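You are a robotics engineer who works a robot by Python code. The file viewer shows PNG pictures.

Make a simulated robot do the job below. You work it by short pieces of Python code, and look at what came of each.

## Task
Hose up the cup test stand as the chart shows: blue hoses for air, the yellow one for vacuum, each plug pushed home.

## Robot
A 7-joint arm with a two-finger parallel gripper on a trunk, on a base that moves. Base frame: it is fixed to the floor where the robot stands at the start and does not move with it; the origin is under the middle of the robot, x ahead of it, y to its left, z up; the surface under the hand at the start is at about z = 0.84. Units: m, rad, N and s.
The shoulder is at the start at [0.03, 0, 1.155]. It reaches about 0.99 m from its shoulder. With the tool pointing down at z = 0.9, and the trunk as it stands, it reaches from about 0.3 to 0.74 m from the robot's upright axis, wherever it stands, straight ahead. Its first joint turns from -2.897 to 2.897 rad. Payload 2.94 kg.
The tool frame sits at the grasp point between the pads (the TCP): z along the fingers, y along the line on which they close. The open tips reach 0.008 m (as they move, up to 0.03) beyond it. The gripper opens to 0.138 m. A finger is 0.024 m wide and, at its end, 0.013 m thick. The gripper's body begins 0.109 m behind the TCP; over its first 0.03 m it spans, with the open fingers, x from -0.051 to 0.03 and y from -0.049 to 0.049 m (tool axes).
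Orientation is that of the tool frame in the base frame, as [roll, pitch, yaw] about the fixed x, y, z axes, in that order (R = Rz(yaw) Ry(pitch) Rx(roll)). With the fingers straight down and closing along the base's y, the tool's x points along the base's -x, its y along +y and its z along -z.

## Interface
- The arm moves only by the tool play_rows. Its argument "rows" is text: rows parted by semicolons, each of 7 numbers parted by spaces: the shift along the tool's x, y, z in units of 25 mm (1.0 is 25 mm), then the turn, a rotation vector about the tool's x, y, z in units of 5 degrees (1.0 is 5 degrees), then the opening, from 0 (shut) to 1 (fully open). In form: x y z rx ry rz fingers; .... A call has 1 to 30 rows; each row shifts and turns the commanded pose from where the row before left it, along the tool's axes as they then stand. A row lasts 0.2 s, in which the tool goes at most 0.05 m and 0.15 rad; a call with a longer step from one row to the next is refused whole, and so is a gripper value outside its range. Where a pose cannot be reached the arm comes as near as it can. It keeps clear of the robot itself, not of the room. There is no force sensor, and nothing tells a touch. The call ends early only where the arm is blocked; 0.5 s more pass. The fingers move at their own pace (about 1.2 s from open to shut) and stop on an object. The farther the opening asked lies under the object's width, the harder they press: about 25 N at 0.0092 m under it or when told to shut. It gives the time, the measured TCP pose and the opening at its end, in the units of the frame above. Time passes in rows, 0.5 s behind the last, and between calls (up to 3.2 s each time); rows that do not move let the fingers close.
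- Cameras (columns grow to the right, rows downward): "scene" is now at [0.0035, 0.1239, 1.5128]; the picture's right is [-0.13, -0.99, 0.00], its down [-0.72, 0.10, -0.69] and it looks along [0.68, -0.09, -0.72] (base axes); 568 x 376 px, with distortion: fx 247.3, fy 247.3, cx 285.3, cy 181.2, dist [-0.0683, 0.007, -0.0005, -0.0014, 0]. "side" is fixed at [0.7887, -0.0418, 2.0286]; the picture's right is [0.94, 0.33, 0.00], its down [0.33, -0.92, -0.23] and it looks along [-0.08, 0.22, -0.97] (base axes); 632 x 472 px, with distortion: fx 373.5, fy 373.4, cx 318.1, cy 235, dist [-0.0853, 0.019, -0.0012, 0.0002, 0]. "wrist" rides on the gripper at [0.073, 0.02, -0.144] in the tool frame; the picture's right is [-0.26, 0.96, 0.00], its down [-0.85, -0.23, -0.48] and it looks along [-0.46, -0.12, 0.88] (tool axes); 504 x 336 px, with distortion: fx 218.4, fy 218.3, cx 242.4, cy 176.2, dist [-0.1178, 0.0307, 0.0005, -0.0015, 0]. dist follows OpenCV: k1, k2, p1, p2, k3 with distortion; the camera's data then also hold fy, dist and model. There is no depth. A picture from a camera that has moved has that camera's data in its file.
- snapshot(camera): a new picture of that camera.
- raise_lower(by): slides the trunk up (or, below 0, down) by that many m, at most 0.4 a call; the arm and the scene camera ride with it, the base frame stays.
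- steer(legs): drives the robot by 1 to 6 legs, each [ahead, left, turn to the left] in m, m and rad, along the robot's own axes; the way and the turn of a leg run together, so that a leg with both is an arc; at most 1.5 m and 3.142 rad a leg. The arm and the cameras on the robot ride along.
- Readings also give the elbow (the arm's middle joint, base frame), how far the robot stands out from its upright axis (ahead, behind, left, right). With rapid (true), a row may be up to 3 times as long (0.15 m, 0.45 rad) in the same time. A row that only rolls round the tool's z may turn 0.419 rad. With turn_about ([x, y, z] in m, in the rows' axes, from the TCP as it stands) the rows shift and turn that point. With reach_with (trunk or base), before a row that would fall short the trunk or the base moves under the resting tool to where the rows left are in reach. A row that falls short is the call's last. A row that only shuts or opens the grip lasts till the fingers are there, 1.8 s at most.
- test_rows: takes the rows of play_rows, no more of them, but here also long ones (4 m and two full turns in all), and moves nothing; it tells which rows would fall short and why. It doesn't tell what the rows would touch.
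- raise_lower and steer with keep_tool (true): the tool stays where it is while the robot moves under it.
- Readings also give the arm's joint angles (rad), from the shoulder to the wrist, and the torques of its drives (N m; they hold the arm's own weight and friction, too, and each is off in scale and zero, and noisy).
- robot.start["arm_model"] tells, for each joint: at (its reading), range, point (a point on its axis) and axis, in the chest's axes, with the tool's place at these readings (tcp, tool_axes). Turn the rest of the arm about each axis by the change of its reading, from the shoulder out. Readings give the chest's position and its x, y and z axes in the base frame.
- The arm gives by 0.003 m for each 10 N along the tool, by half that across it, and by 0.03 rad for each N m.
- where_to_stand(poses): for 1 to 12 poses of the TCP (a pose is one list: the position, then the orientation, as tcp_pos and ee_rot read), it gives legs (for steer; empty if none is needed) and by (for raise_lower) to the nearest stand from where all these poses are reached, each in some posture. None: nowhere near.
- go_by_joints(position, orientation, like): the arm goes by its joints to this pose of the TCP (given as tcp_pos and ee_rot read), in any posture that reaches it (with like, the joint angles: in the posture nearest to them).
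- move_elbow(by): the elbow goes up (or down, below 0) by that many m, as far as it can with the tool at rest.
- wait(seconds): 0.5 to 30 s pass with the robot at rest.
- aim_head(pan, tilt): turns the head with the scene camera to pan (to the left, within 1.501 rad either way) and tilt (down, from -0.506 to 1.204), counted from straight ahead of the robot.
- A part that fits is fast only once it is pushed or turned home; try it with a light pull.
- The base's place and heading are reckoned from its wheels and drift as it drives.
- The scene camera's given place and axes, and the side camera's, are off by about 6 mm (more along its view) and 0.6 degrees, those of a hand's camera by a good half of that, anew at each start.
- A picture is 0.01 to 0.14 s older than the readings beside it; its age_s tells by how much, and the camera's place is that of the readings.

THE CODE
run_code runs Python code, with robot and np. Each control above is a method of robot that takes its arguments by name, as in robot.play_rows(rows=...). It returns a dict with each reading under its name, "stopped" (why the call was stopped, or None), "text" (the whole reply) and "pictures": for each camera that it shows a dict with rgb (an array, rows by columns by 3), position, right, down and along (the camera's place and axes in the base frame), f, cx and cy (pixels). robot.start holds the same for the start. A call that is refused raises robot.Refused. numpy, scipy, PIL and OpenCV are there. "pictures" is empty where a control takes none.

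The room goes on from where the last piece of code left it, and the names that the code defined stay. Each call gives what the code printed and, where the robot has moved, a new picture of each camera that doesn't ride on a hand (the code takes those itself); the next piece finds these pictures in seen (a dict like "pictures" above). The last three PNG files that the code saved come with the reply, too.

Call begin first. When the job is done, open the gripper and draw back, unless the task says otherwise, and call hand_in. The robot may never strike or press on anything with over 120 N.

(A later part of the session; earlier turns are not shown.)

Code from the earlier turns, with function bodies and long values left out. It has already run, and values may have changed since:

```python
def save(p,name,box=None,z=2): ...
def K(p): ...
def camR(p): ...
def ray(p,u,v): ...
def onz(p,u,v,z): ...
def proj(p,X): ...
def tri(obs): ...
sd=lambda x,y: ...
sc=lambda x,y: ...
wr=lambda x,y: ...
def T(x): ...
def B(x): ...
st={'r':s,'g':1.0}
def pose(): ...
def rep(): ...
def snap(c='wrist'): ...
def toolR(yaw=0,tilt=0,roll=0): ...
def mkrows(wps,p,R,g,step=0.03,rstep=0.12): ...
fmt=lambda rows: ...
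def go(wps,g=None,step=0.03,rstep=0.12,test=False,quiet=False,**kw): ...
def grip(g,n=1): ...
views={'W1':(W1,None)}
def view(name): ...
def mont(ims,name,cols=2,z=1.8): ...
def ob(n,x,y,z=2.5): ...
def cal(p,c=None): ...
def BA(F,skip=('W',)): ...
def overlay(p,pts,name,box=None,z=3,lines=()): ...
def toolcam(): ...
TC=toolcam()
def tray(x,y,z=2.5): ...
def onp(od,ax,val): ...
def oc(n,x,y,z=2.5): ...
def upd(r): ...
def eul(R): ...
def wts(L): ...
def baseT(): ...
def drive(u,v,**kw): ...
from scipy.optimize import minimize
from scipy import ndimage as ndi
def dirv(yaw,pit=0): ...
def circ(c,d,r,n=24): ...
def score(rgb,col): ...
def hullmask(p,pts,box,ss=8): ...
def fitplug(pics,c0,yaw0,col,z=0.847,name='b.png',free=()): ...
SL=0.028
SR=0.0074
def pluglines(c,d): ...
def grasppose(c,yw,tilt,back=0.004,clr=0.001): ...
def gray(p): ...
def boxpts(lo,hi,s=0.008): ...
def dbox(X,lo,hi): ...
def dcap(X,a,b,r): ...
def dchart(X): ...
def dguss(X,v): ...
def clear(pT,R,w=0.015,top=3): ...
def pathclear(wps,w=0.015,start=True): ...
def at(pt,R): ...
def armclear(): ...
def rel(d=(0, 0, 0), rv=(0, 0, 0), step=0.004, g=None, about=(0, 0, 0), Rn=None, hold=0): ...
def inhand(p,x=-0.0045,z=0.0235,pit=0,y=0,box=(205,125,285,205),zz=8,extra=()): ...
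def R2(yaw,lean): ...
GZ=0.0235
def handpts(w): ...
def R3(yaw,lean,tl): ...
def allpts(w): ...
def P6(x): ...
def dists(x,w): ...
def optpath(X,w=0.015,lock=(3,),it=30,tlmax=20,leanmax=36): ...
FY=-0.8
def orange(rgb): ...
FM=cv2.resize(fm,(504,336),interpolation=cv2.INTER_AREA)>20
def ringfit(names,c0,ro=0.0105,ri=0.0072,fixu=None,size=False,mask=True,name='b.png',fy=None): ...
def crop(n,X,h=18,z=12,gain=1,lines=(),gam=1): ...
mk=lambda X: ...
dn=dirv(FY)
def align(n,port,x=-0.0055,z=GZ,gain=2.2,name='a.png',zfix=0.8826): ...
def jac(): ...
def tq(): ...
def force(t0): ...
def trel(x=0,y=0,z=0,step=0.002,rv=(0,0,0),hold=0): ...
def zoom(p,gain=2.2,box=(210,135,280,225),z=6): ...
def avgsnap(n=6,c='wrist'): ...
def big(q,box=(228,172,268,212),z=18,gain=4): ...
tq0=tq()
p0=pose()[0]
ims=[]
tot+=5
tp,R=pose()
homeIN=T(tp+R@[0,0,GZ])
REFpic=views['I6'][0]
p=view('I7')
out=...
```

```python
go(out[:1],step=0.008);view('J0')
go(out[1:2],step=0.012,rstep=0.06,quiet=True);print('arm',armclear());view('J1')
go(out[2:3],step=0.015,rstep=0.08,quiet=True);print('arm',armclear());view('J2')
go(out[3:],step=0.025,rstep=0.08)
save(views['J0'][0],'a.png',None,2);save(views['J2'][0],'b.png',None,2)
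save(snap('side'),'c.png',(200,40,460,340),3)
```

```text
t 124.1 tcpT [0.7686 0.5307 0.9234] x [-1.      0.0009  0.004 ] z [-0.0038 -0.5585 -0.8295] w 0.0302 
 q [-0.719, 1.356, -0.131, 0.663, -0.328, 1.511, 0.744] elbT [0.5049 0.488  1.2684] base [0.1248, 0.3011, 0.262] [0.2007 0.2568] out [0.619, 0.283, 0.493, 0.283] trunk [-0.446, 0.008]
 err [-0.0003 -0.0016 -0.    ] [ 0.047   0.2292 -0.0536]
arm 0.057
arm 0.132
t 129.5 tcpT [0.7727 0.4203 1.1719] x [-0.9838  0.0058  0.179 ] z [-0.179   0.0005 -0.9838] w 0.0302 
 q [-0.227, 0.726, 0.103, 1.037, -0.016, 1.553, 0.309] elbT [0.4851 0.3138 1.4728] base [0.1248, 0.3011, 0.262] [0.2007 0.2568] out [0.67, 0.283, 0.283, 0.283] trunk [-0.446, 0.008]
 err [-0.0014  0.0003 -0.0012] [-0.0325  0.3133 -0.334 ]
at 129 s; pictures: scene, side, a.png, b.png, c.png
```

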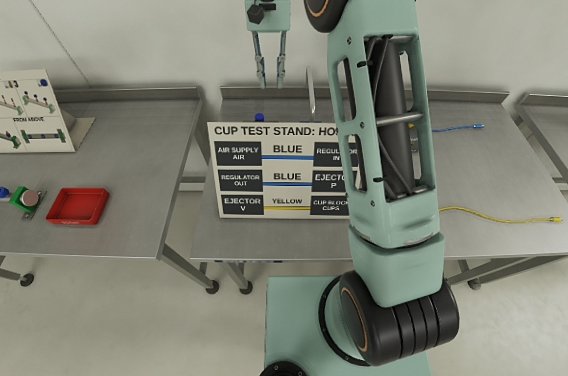

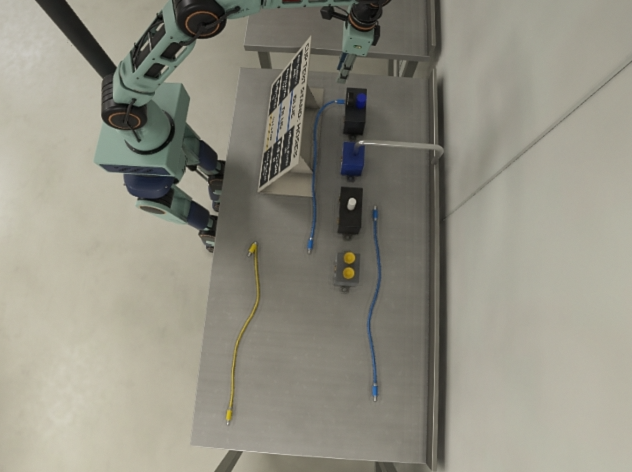

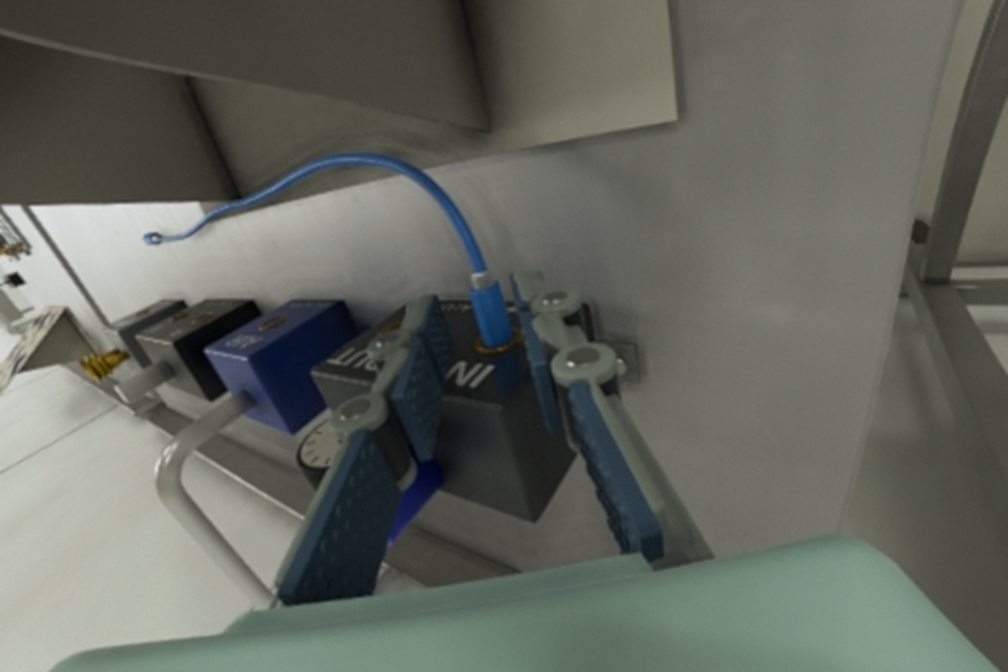

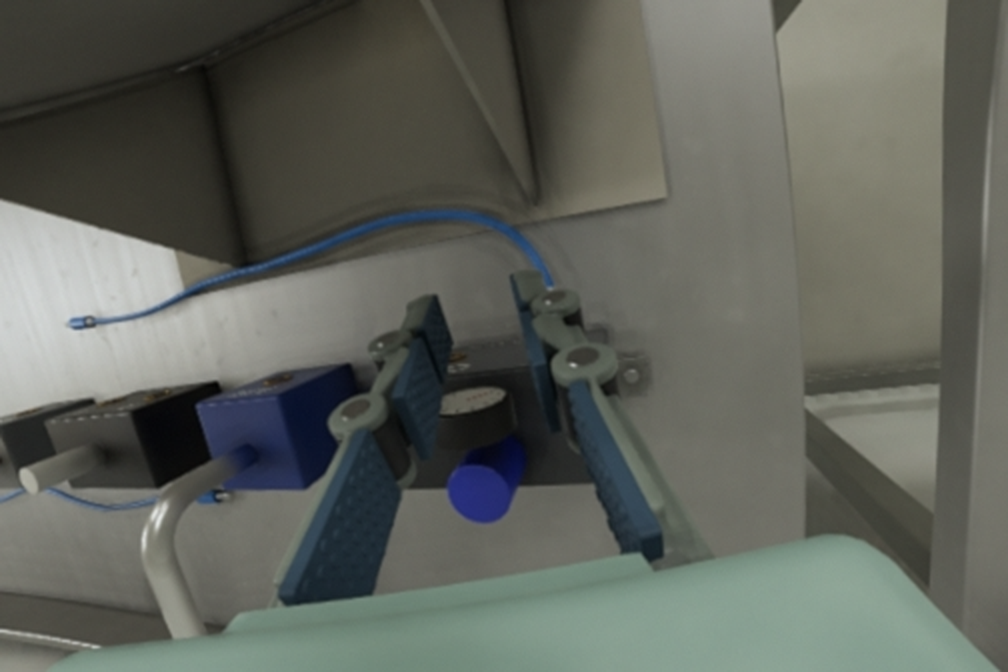

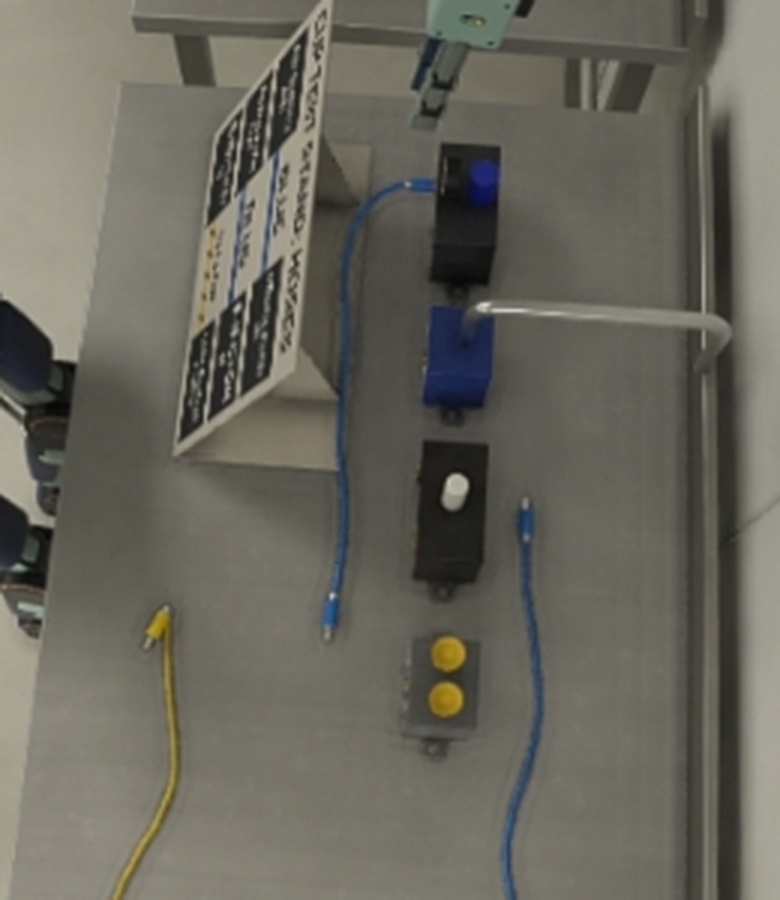

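```python
Sn=snap('side');c0=T(onz(Sn,200+331/3,40+612/3,0.847));print(c0,T(onz(Sn,200+526/3,40+520/3,0.847)))
path=[([0.76,0.2,1.19],toolR(-30,0)),([0.71,0.0,1.15],toolR(-80,0)),([0.705,0.0,0.92],toolR(-92,0))]
pathclear(path,0.04);go(path,test=True)
go(path,g=0.3);print('arm',armclear())
p=view('B2');save(p,'a.png',None,2)
c,yw=fitplug([p],c0[:2],-92,'b',z=0.846)
```

```text
[ 0.7063 -0.0054  0.847 ] [0.9126 0.1128 0.847 ]
[0.76 0.2  1.19] [(0.0778, 'fing', 'chart'), (0.1386, 'fing', 'pipe'), (0.1544, 'fing', 'gR'), (0.1671, 'fing', 'gauge')]
[0.71 0.   1.15] [(0.066, 'fing', 'chart'), (0.1589, 'fing', 'pipe'), (0.1595, 'fing', 'cups'), (0.1661, 'fing', 'gR')]
[0.705 0.    0.92 ] [(0.0478, 'fing', 'cupb'), (0.051, 'fing', 'table'), (0.0548, 'fing', 'ej'), (0.0565, 'fing', 'cups')]
every row is in reach
t 134.7 tcpT [ 0.7093 -0.0019  0.9222] x [0.0313 0.9995 0.    ] z [ 0.0076 -0.0002 -1.    ] w 0.0409 
 q [0.311, 0.857, -0.246, 1.602, 0.288, 0.71, 0.901] elbT [0.5086 0.1553 1.4363] base [0.1248, 0.3011, 0.262] [0.2007 0.2568] out [0.564, 0.283, 0.283, 0.305] trunk [-0.446, 0.008]
 err [ 0.0043 -0.0019  0.0022] [-0.0144 -0.4348  0.2054]
arm 0.135
plug [0.7053 0.0023 0.846 ] yaw -95.5 pitch 0.0 cost 61.7
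at 135 s; pictures: scene, side, a.png, b.png
```

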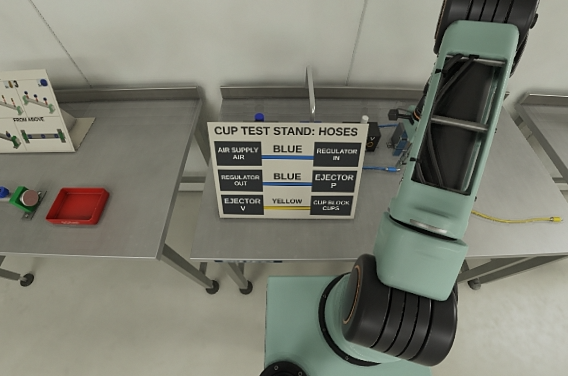

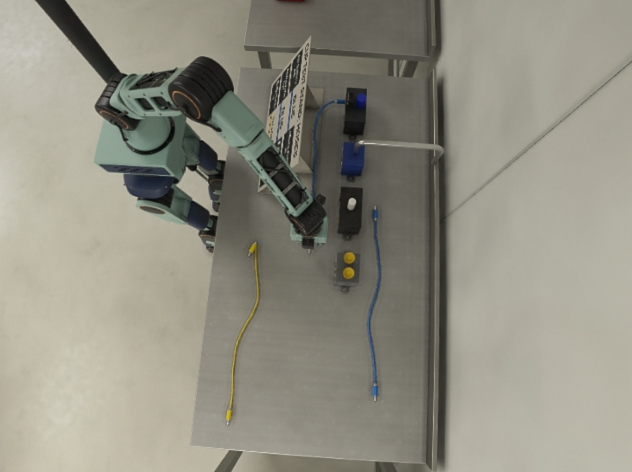

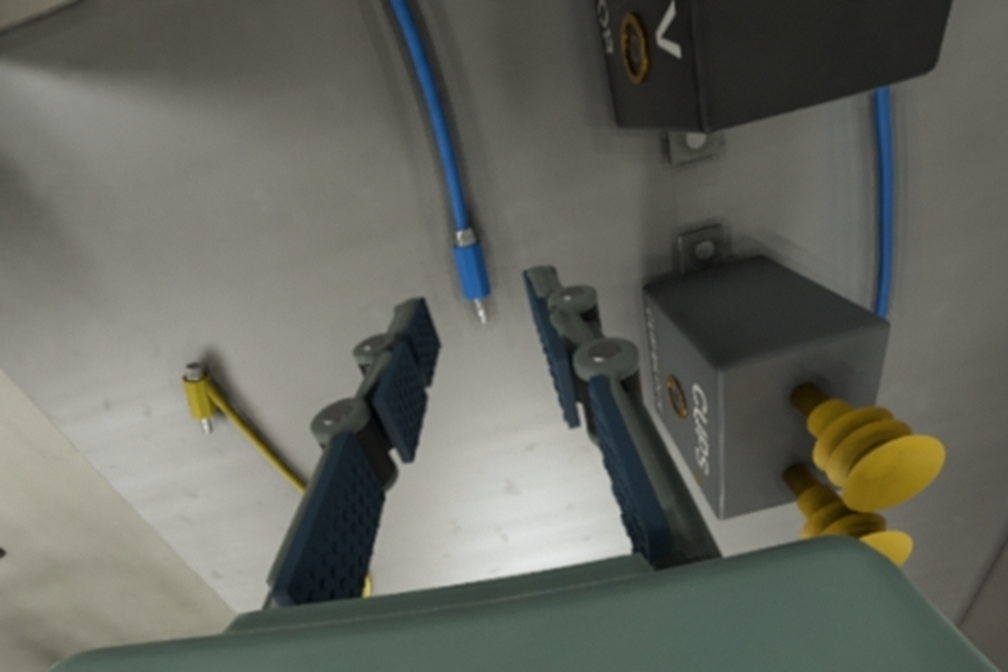

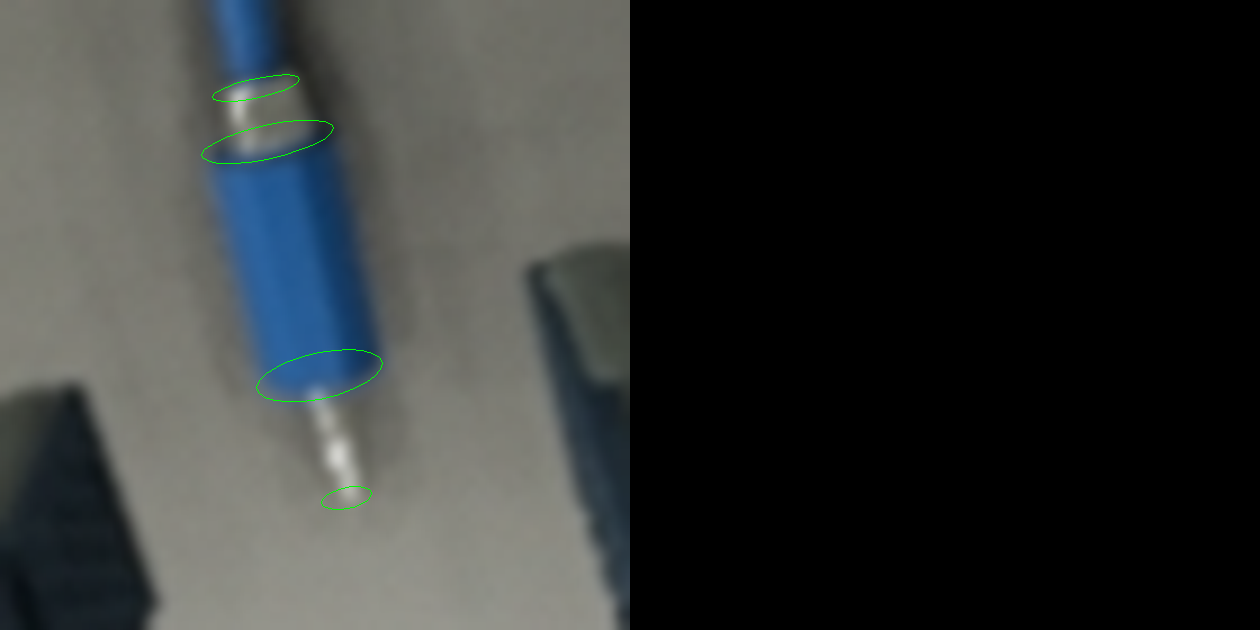

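```python
def fittool(p,col,x0=(-5.5,0,0),z=0.0235,name=None):
    q=dict(TC);q['rgb']=p['rgb'];bx=(205,125,285,205);sc_=score(p['rgb'],col)[bx[1]:bx[3],bx[0]:bx[2]]
    def mod(x): a=np.radians(x[2]);return np.array([x[0]/1000,x[1]/1000,z]),np.array([-np.cos(a),np.sin(a),0])
    def cost(x):
        c,d=mod(x);m=hullmask(q,np.r_[circ(c-d*SL/2,d,SR),circ(c+d*SL/2,d,SR)],bx)
        m=m*(1-hullmask(q,np.r_[circ(c-d*SL/2,d,0.0048),circ(c-d*(SL/2+0.006),d,0.0048)],bx));m=ndi.gaussian_filter(m,.7)
        return ((m*0.9-sc_)**2).sum()
    x0=np.array(x0,float);so=minimize(cost,x0,method='Nelder-Mead',options=dict(initial_simplex=np.r_[[x0],x0+np.diag([2,2,4])],xatol=.03,fatol=.01))
    print('in tool: x %.1f y %.1f yaw %.1f'%tuple(so.x));return so.x
def lower(c,yw,col,g=0.22):
    gp,Rg=grasppose(c,yw,0,back=0.0055,clr=0.0013)
    go((gp+[0,0,0.015],Rg),g=g,quiet=True)
    zs=[pose()[0][2]]
    rel(gp-T(pose()[0]),step=0.006)
    x=fittool(snap(),col);trel(x=x[0]+6.0,y=x[1],rv=(0,0,-x[2]))
    rep();p=snap();x=fittool(p,col);return p
p1=lower(c,yw,'b')
mont([inhand(p1,x=-0.0055)],'a.png',1,1)
```

```text
in tool: x -3.6 y 0.7 yaw -0.0
t 137.2 tcpT [0.7077 0.0091 0.8713] x [ 0.0922  0.9957 -0.003 ] z [-0.0029 -0.0027 -1.    ] w 0.0299 
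 q [0.297, 0.953, -0.237, 1.599, 0.328, 0.632, 0.953] elbT [0.5243 0.151  1.4067] base [0.1248, 0.3011, 0.262] [0.2007 0.2568] out [0.565, 0.283, 0.283, 0.295] trunk [-0.446, 0.008]
in tool: x -5.5 y -0.2 yaw -0.2
at 137 s; pictures: scene, side, a.png
```

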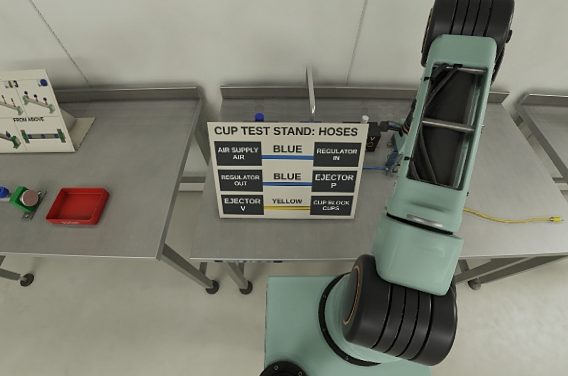

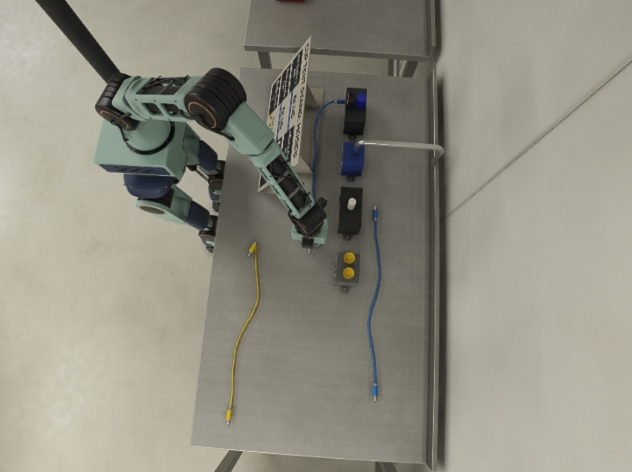

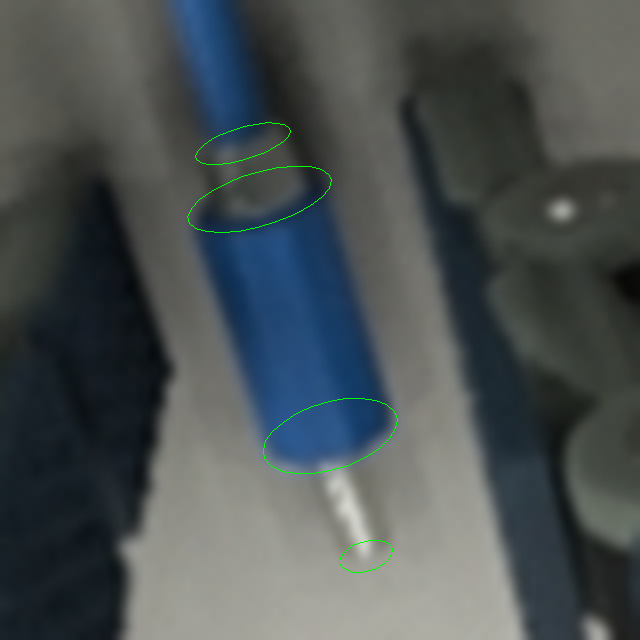

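```python
grip(0);upd(robot.wait(seconds=0.5));zgr=pose()[0][2];p2=snap()
rel([0,0.003,0.035],step=0.01);p3=view('t3')[0] if False else view('t3');rep();print(zgr)
mont([inhand(p2,x=-0.0055),inhand(p3,x=-0.0055)],'a.png',2,1)
XB=optpath([[708,12,882,-95,0,0],[725,60,885,-65,10,6],[735,130,885,-40,25,9],[738,200,885,-25,30,8],[745,255,885,-10,32,4],[750,288,884,0,32,0]],lock=(1,3),tlmax=10,leanmax=33)
pathB=[P6(x) for x in XB[1:]];pathclear(pathB);go(pathB,test=True)
```

```text
width 0.0137
t 139.6 tcpT [0.7068 0.0131 0.9066] x [ 0.0922  0.9957 -0.003 ] z [-0.0009 -0.0029 -1.    ] w 0.0137 
 q [0.274, 0.878, -0.258, 1.625, 0.314, 0.681, 0.967] elbT [0.5145 0.162  1.4288] base [0.1248, 0.3011, 0.262] [0.2007 0.2568] out [0.564, 0.283, 0.283, 0.291] trunk [-0.446, 0.008]
0.8712
[[708.   12.  882.  -95.    0.    0. ]
 [705.4  60.  891.1 -65.    4.   10. ]
 [719.8 130.  881.2 -40.   22.1  10. ]
 [729.  200.  886.7 -25.   33.    4.7]
 [730.1 255.  874.7 -10.   33.   10. ]
 [750.  288.  884.    0.   32.    0. ]]
[0.71  0.062 0.914] [(0.0357, 'plug', 'table'), (0.0376, 'fing', 'table'), (0.0393, 'fing', 'ej'), (0.0414, 'cam', 'chart')]
[0.724 0.139 0.903] [(0.0263, 'body', 'chart'), (0.0269, 'fing', 'table'), (0.0278, 'fing', 'ej'), (0.0358, 'cam', 'chart')]
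[0.731 0.213 0.906] [(0.0239, 'wrist', 'chart'), (0.024, 'cam', 'chart'), (0.0252, 'box', 'pipe'), (0.0269, 'fing', 'table')]
[0.734 0.268 0.894] [(0.0177, 'fing', 'table'), (0.021, 'fing', 'gR'), (0.0227, 'cam', 'chart'), (0.023, 'box', 'pipe')]
[0.75  0.3   0.904] [(0.0085, 'plug', 'air'), (0.0128, 'cam', 'chart'), (0.0177, 'fing', 'table'), (0.0213, 'fing', 'gR')]
every row is in reach
at 140 s; pictures: scene, side, a.png
```

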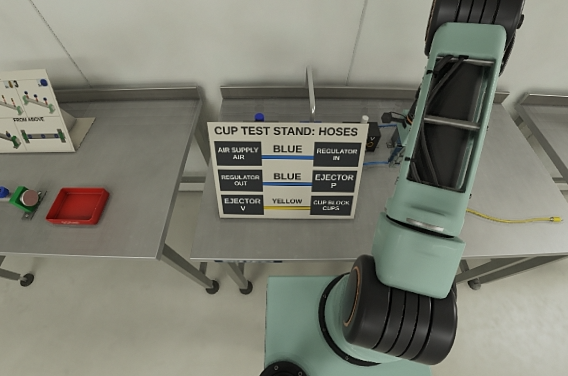

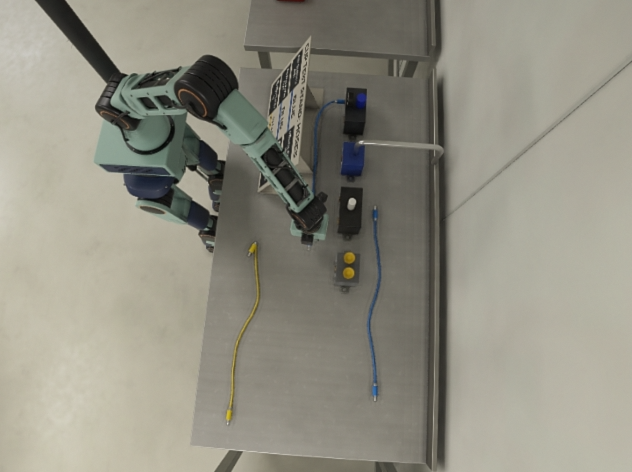

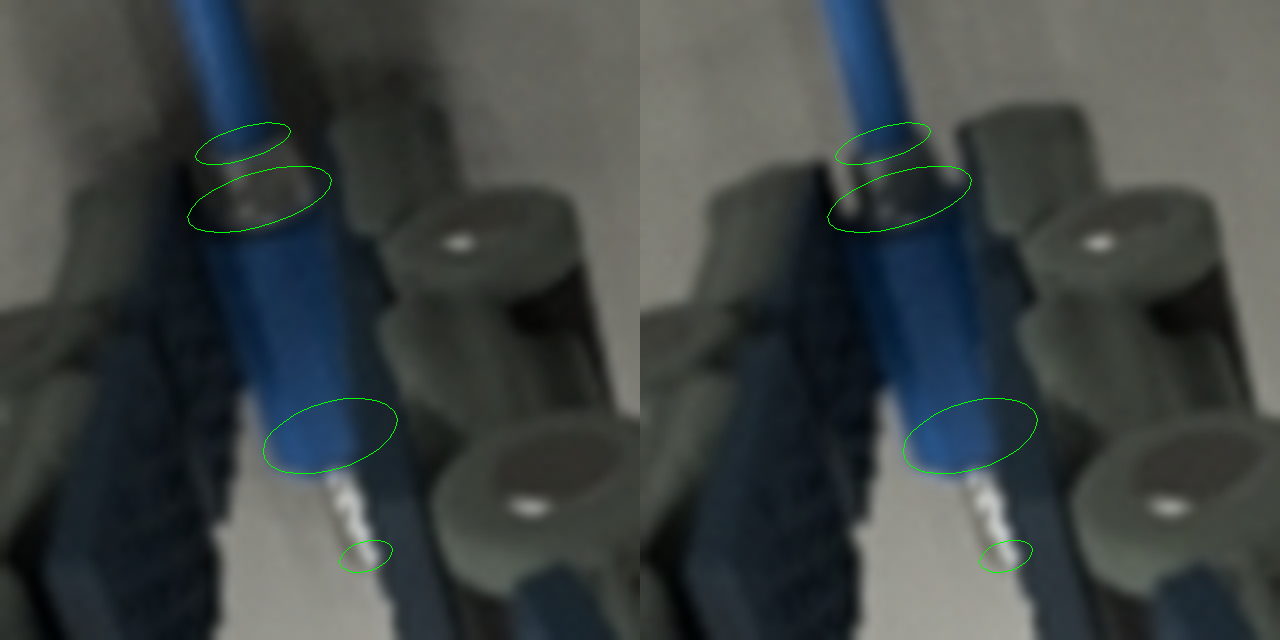

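```python
go(pathB[:2],step=0.012,rstep=0.08);print('arm',armclear())
p=view('t');save(p,'a.png',None,2)
save(snap('side'),'c.png',(200,40,460,340),3)
```

```text
t 143.2 tcpT [0.7257 0.1393 0.9018] x [-0.7949  0.5982 -0.1018] z [-0.1613 -0.3701 -0.9149] w 0.0137 
 q [-0.202, 0.953, -0.316, 1.593, -0.176, 0.796, 0.789] elbT [0.5385 0.3057 1.406 ] base [0.1248, 0.3011, 0.262] [0.2007 0.2568] out [0.617, 0.283, 0.283, 0.283] trunk [-0.446, 0.008]
 err [ 0.0021  0.0005 -0.0009] [ 0.3101 -0.0306 -0.1325]
arm 0.048
at 143 s; pictures: scene, side, a.png, c.png
```

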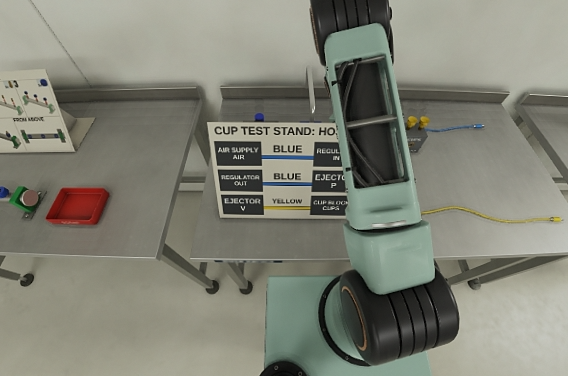

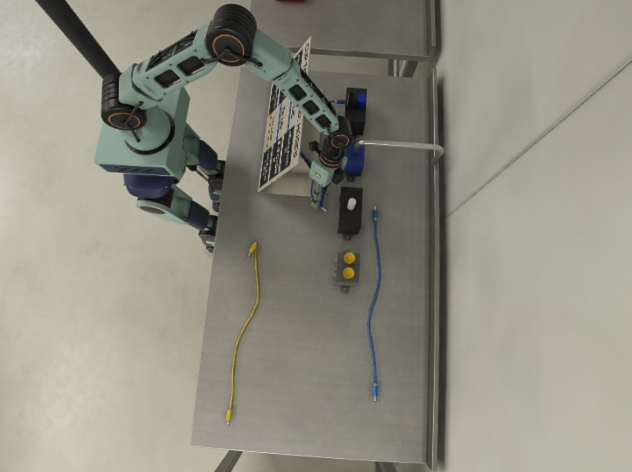

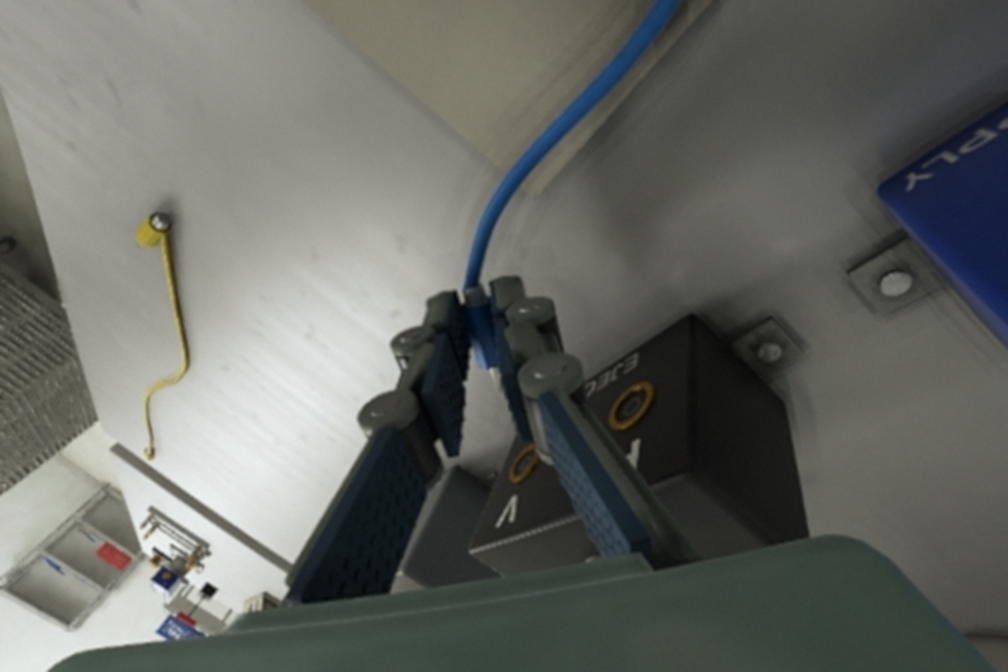

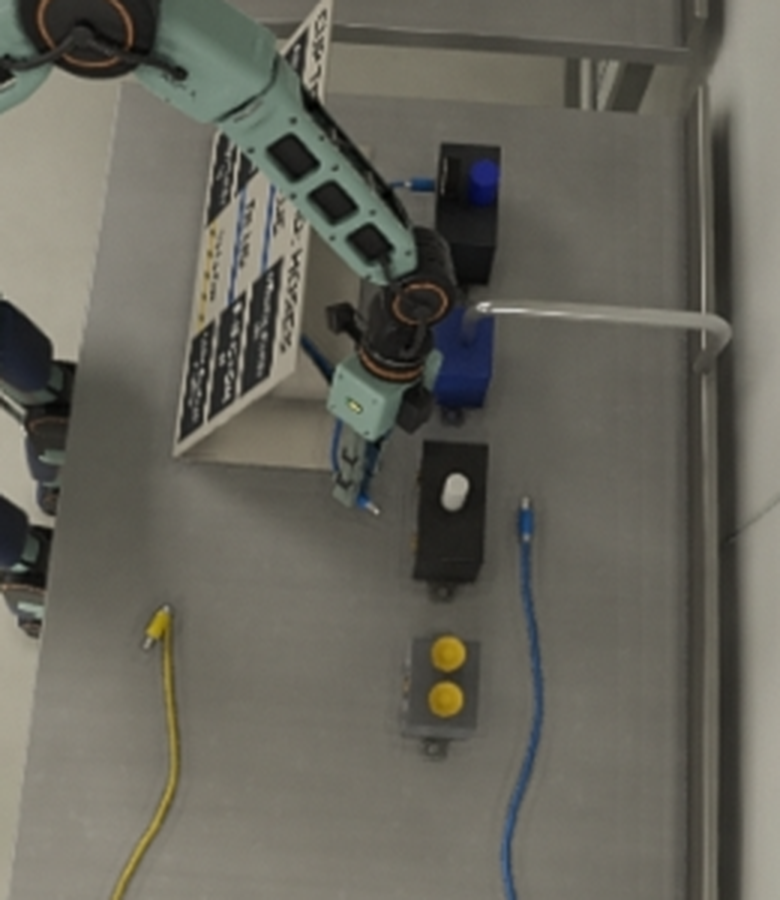

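```python
views['K0']=views['t']
go(pathB[2:3],step=0.01,rstep=0.06);print('arm',armclear());view('K1')
go(P6(np.array([736,245,880,-12,33,7.])),step=0.008,rstep=0.06);print('arm',armclear());view('K2')
save(views['K1'][0],'a.png',None,2);save(views['K2'][0],'b.png',None,2)
save(snap('side'),'c.png',(200,40,460,340),3)
```

```text
t 145.5 tcpT [0.7286 0.2123 0.9056] x [-0.9225  0.3547 -0.1524] z [-0.0715 -0.5449 -0.8355] w 0.0137 
 q [-0.463, 0.983, -0.353, 1.625, -0.353, 0.81, 0.908] elbT [0.5179 0.3832 1.3979] base [0.1248, 0.3011, 0.262] [0.2007 0.2568] out [0.601, 0.283, 0.283, 0.283] trunk [-0.446, 0.008]
 err [-0.002  -0.0005 -0.0007] [-0.0177  0.1866 -0.0214]
arm 0.02
t 147.2 tcpT [0.7399 0.2577 0.8987] x [-0.9849  0.1731  0.005 ] z [-0.0998 -0.5436 -0.8334] w 0.0137 
 q [-0.457, 1.028, -0.258, 1.499, -0.37, 0.942, 0.719] elbT [0.5266 0.3892 1.3837] base [0.1248, 0.3011, 0.262] [0.2007 0.2568] out [0.619, 0.283, 0.283, 0.283] trunk [-0.446, 0.008]
 err [ 0.0015 -0.0001 -0.0009] [ 0.0784 -0.1193  0.076 ]
arm 0.028
at 147 s; pictures: scene, side, a.png, b.png, c.png
```

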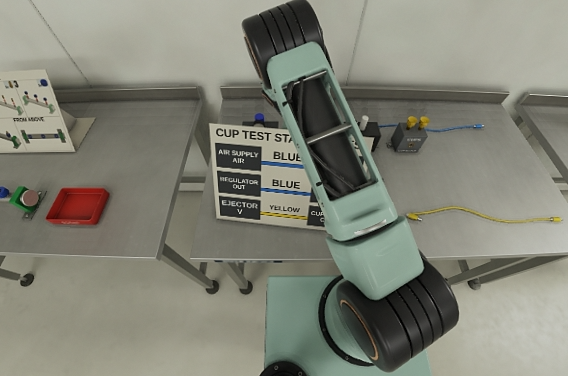

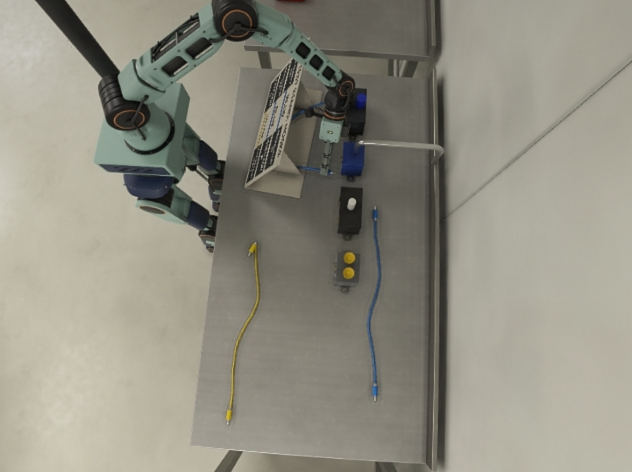

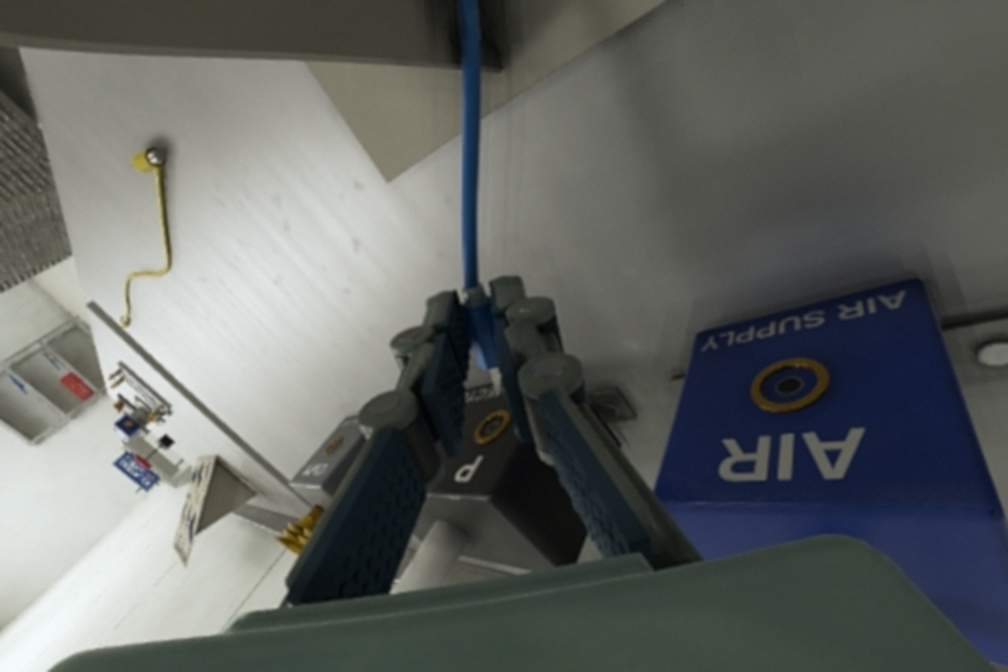

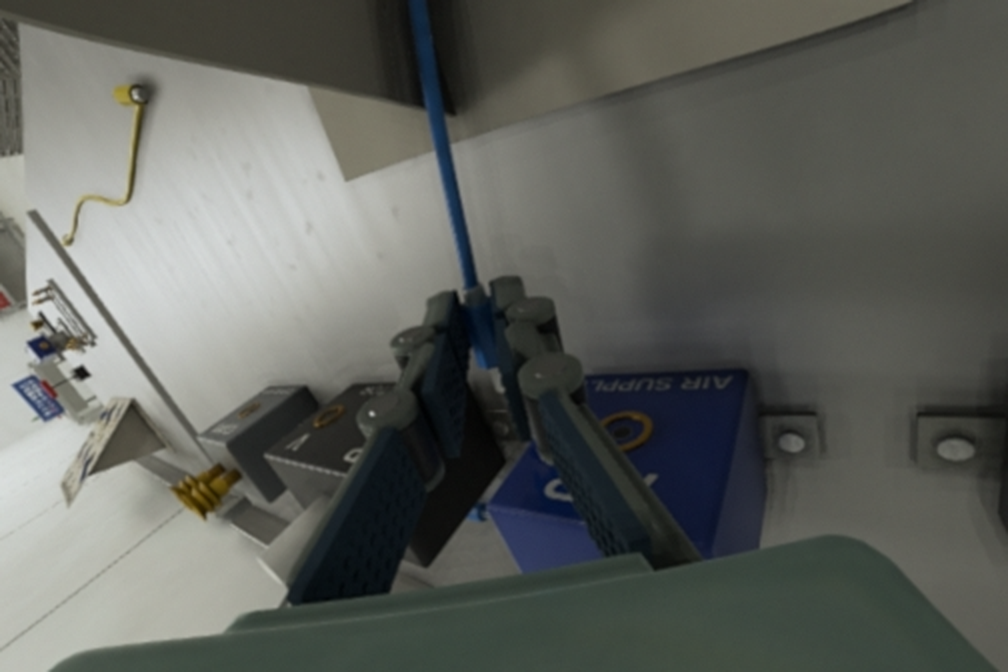

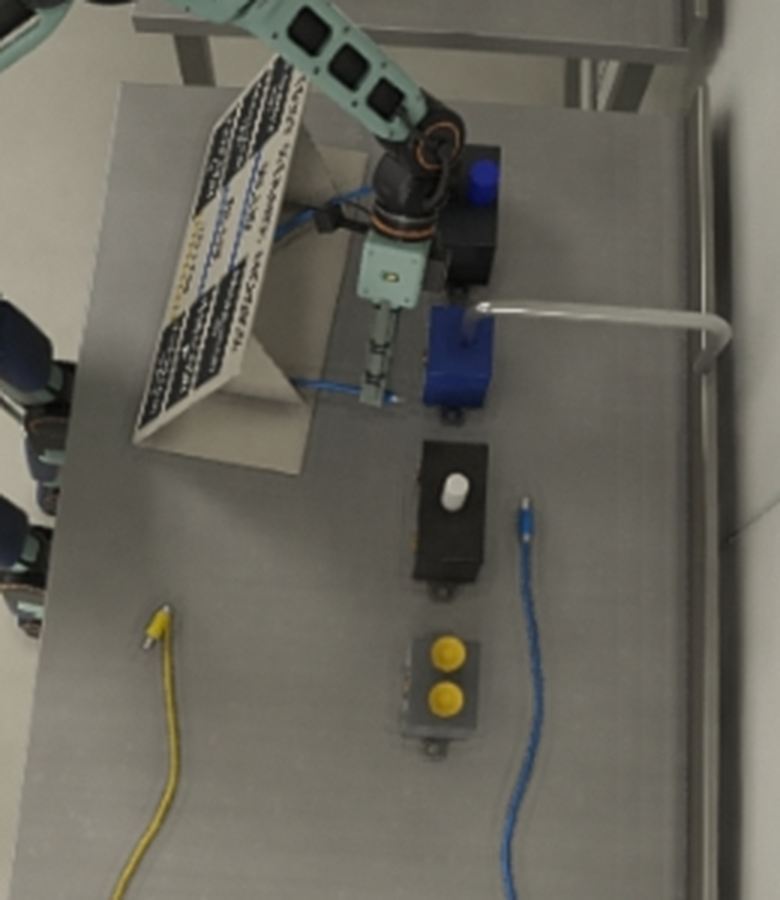

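```python
print('chart base corners',T(onz(*oc('K2',347,181,2),0.842)),T(onz(*oc('K2',912,2,2),0.842)))
def orange(rgb):
    f=rgb.astype(float);return np.clip((f[...,0]-f[...,2]-8)/(f[...,0]+25)/0.55,0,1)
_or=orange
def orange_b(rgb):
    f=rgb.astype(float);x=(f[...,0]-f[...,2])/(f.sum(-1)+30);bg=np.median(x);return np.clip((x-bg)/(np.percentile(x,98)-bg),0,1)
def ringfit(names,c0,ro=0.0118,ri=0.0078,fixu=None,mask=True,name='b.png',fy=None,extra_mask=None):
    fy=FY if fy is None else fy
    ps=[cal(views[n][0]) for n in names];d=B(dirv(fy));D=[]
    for p in ps:
        c=proj(p,B(c0)).astype(int);bx=(max(c[0]-26,0),max(c[1]-22,0),min(c[0]+26,504),min(c[1]+22,336))
        f=p['rgb'][bx[1]:bx[3],bx[0]:bx[2]].astype(float);x=(f[...,0]-f[...,2])/(f.sum(-1)+30)
        near=hullmask(p,circ(B(c0),d,0.017),bx,4)>.5
        ok=(~FM if mask else FM|True)[bx[1]:bx[3],bx[0]:bx[2]]&near
        D.append((p,bx,x,ok))
    def mod(x):
        c=np.array(x[:3])/1000
        if fixu is not None: c[0]=fixu
        return B(c)
    def cost(x):
        c=mod(x);e=0
        for p,bx,sc_,ok in D:
            m=hullmask(p,np.r_[circ(c,d,ro),circ(c+d*0.0015,d,ro)],bx,4)-hullmask(p,circ(c,d,ri),bx,4);m=ndi.gaussian_filter(m,0.8)[ok]
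            e+=1-np.corrcoef(m,sc_[ok])[0,1]
        return e
    x0=np.array(c0)*1000
    for _ in range(2):
        so=minimize(cost,x0,method='Nelder-Mead',options=dict(initial_simplex=np.r_[[x0],x0+np.diag([1.5,1.5,1.5])],xatol=0.03,fatol=0.0002,maxfev=300));x0=so.x
    c=mod(so.x);print(names,'ring',T(c),'cost %.2f'%so.fun)
    if name: mont([np.array(overlay(p,[c],None,bx,8,[circ(c,d,ro),circ(c,d,ri)])) for p,bx,_,_ in D],name,3,1)
    return T(c)
AIR=ringfit(['K1','K2','I0','I1','I3','J0'],[.792,.289,.883],name='a.png')
for n in ('K1','K2'): ringfit([n],AIR,fixu=AIR[0],name=None)
ringfit(['K0','K1'],[.791,.147,.883],name=None)
ringfit(['I0','I1','I3','I4'],[.793,.507,.884],name=None)
```

```text
chart base corners [0.6612 0.1604 0.842 ] [0.6891 0.3853 0.842 ]
['K1', 'K2', 'I0', 'I1', 'I3', 'J0'] ring [0.7907 0.2914 0.8842] cost 1.67
['K1'] ring [0.7907 0.2914 0.8831] cost 0.08
['K2'] ring [0.7907 0.2919 0.8852] cost 0.10
['K0', 'K1'] ring [0.7921 0.1457 0.8815] cost 0.26
['I0', 'I1', 'I3', 'I4'] ring [0.7932 0.5067 0.8839] cost 0.77
at 147 s; pictures: a.png
```

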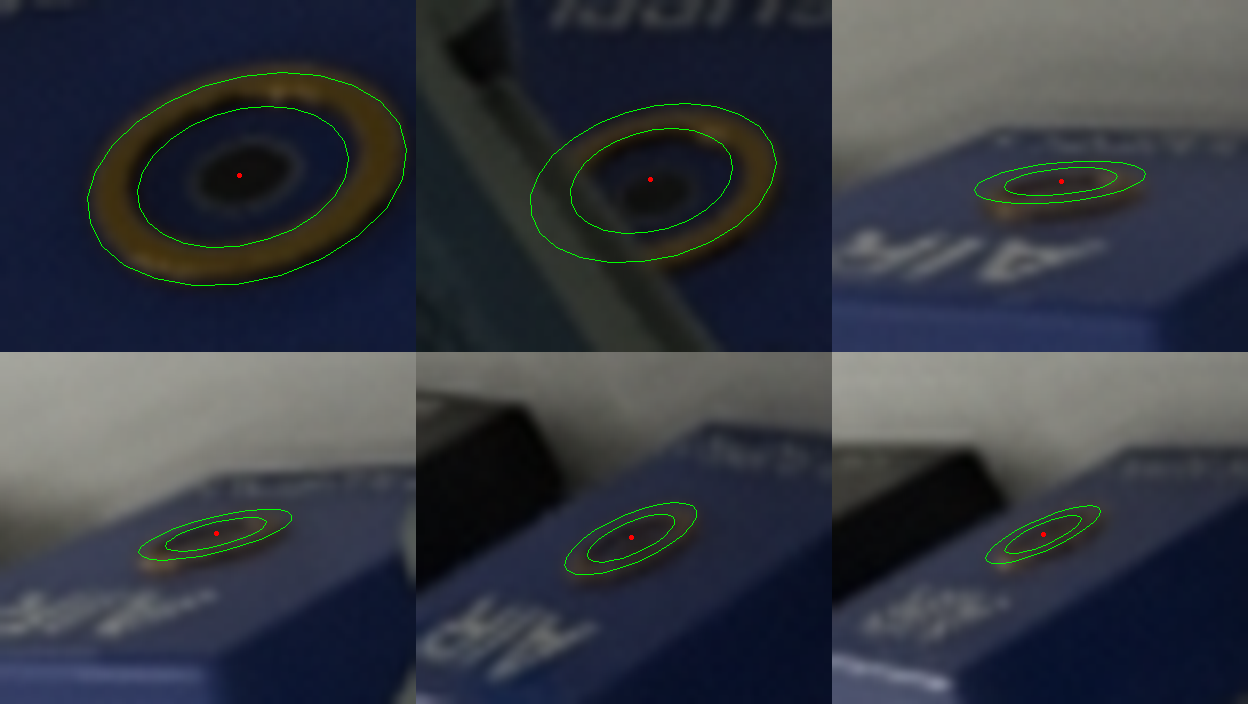

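```python
def chk(n,port,x=-0.006,gain=2.2,name='a.png'):
    p,(tp,R)=views[n];pc=cal(p)
    c=ringfit([n],port,fixu=port[0],name=None)
    o=T(pc['position']);c2=o+(c-o)*(port[2]-o[2])/(c[2]-o[2])
    toT=lambda X:camR(TC)@(camR(pc).T@(B(X)-pc['position']))+TC['position']
    a,b=toT(c),toT(c2);print(' ring in tool (u fixed)',a*1000,' (z fixed)',b*1000,'pix',proj(TC,b))
    q=dict(p);q['rgb']=np.clip(p['rgb']*gain,0,255).astype(np.uint8);ax=np.array([-1.,0,0])
    if name: mont([inhand(q,x=x,z=GZ,box=(205,135,285,225),extra=[circ(b,ax,.0118),circ(b,ax,.0078)]),big(p,z=16,gain=gain*1.6)],name,2,1)
    return a,b
print('ref');chk('I4',[.7932,.5067,.8839],name=None);chk('I5',[.7932,.5067,.8839],name=None)
Rin=toolR(FY,0,30)
pre=at(AIR-dn*(0.036+0.006),Rin);pathclear([pre])
go(pre,step=0.006,rstep=0.05);print('arm',armclear())
views['K3']=(avgsnap(3),pose());a,b=chk('K3',AIR)
```

```text
ref
['I4'] ring [0.7932 0.5057 0.8828] cost 0.05
 ring in tool (u fixed) [-42.2855  -0.1885  25.6237]  (z fixed) [-41.292   -0.0145  24.177 ] pix [251.795 198.805]
['I5'] ring [0.7932 0.5082 0.8846] cost 0.06
 ring in tool (u fixed) [-34.5451  -0.7157  22.0703]  (z fixed) [-35.1814  -0.8387  23.0437] pix [249.3204 194.2597]
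[0.749 0.304 0.905] [(0.0097, 'plug', 'air'), (0.0109, 'cam', 'chart'), (0.0214, 'box', 'pipe'), (0.0231, 'fing', 'table')]
t 149.2 tcpT [0.748  0.3052 0.9053] x [-0.9999  0.0139  0.001 ] z [-0.0079 -0.5043 -0.8635] w 0.0137 
 q [-0.503, 0.984, -0.218, 1.531, -0.401, 0.881, 0.663] elbT [0.5136 0.3985 1.3964] base [0.1248, 0.3011, 0.262] [0.2007 0.2568] out [0.602, 0.283, 0.283, 0.283] trunk [-0.446, 0.008]
 err [-0.0009  0.0014  0.0007] [-0.2853  0.0613  0.0018]
arm 0.026
['K3'] ring [0.7907 0.2919 0.8853] cost 0.03
 ring in tool (u fixed) [-41.1486   0.8787  23.4158]  (z fixed) [-42.0372   0.7299  24.7053] pix [252.7593 198.9456]
at 149 s; pictures: scene, side, a.png
```

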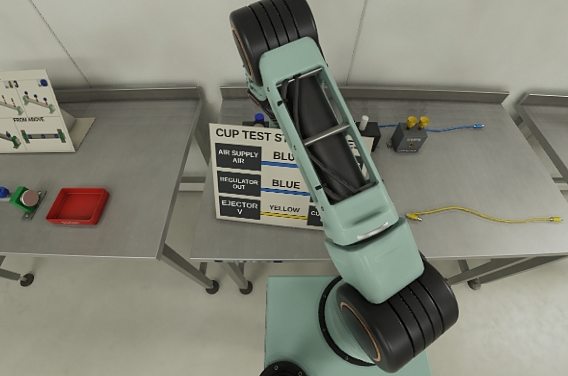

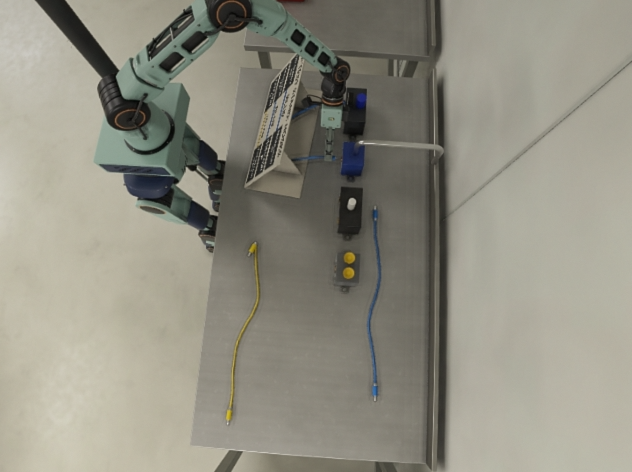

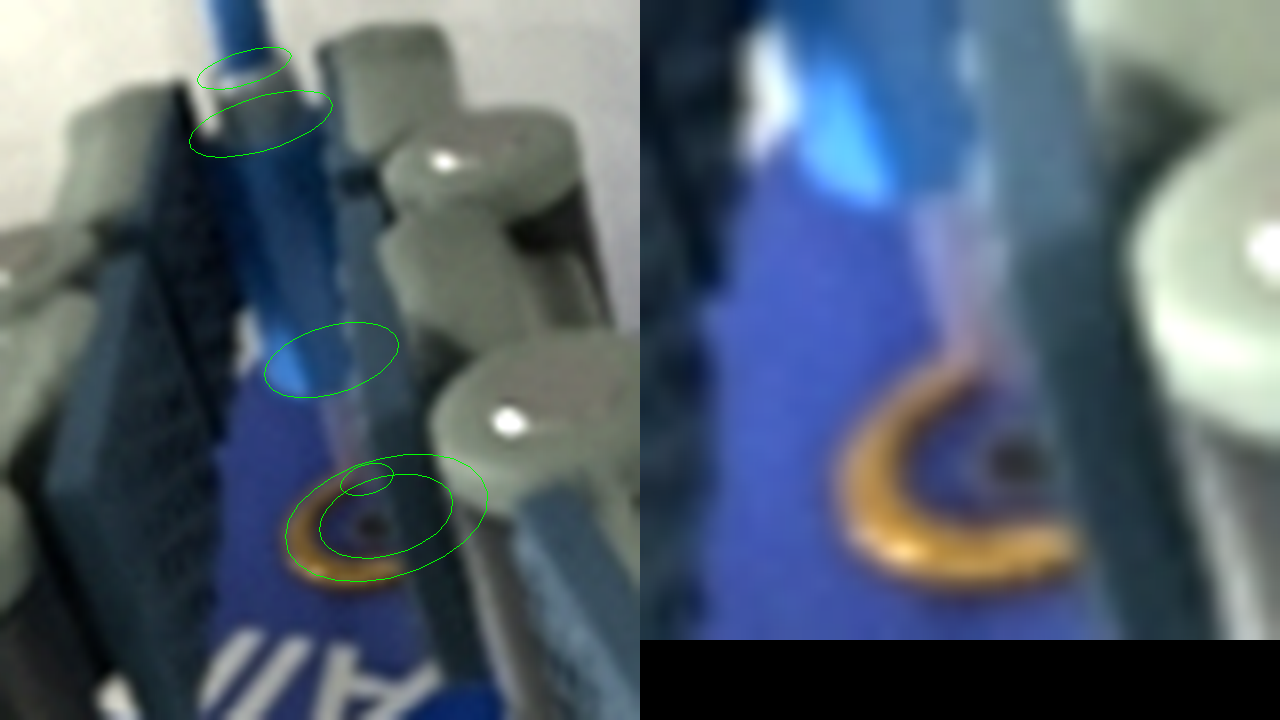

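```python
def probe(steps,lim=6,gain=3.5):
    global tq0,p0,tot
    tq0=tq();p0=pose()[0];tot=0;ims=[big(avgsnap(2),z=10,gain=gain)]
    for d in steps:
        trel(x=-d);tot+=d;ims.append(big(avgsnap(2),z=10,gain=gain));f=force(tq0);print(tot,T(pose()[0]-p0)*1000,f)
        if f[0]<-lim: break
    mont(ims,'a.png',4,1)
trel(z=-1.7)
probe([4,3,2,2,2])
```

```text
4 [ 4.24   -1.1758  2.    ] [0.3 0.  0.3]
7 [6.1664 0.1578 1.3   ] [-0.2  0.2  0. ]
9 [7.1941 0.4955 0.6   ] [-3.3 -1.1 -1. ]
11 [7.4135 0.5384 0.6   ] [-6.  -0.6  0.2]
13 [12.0867  0.1764 -0.6   ] [-4.  -1.6 -2.2]
at 153 s; pictures: scene, side, a.png
```

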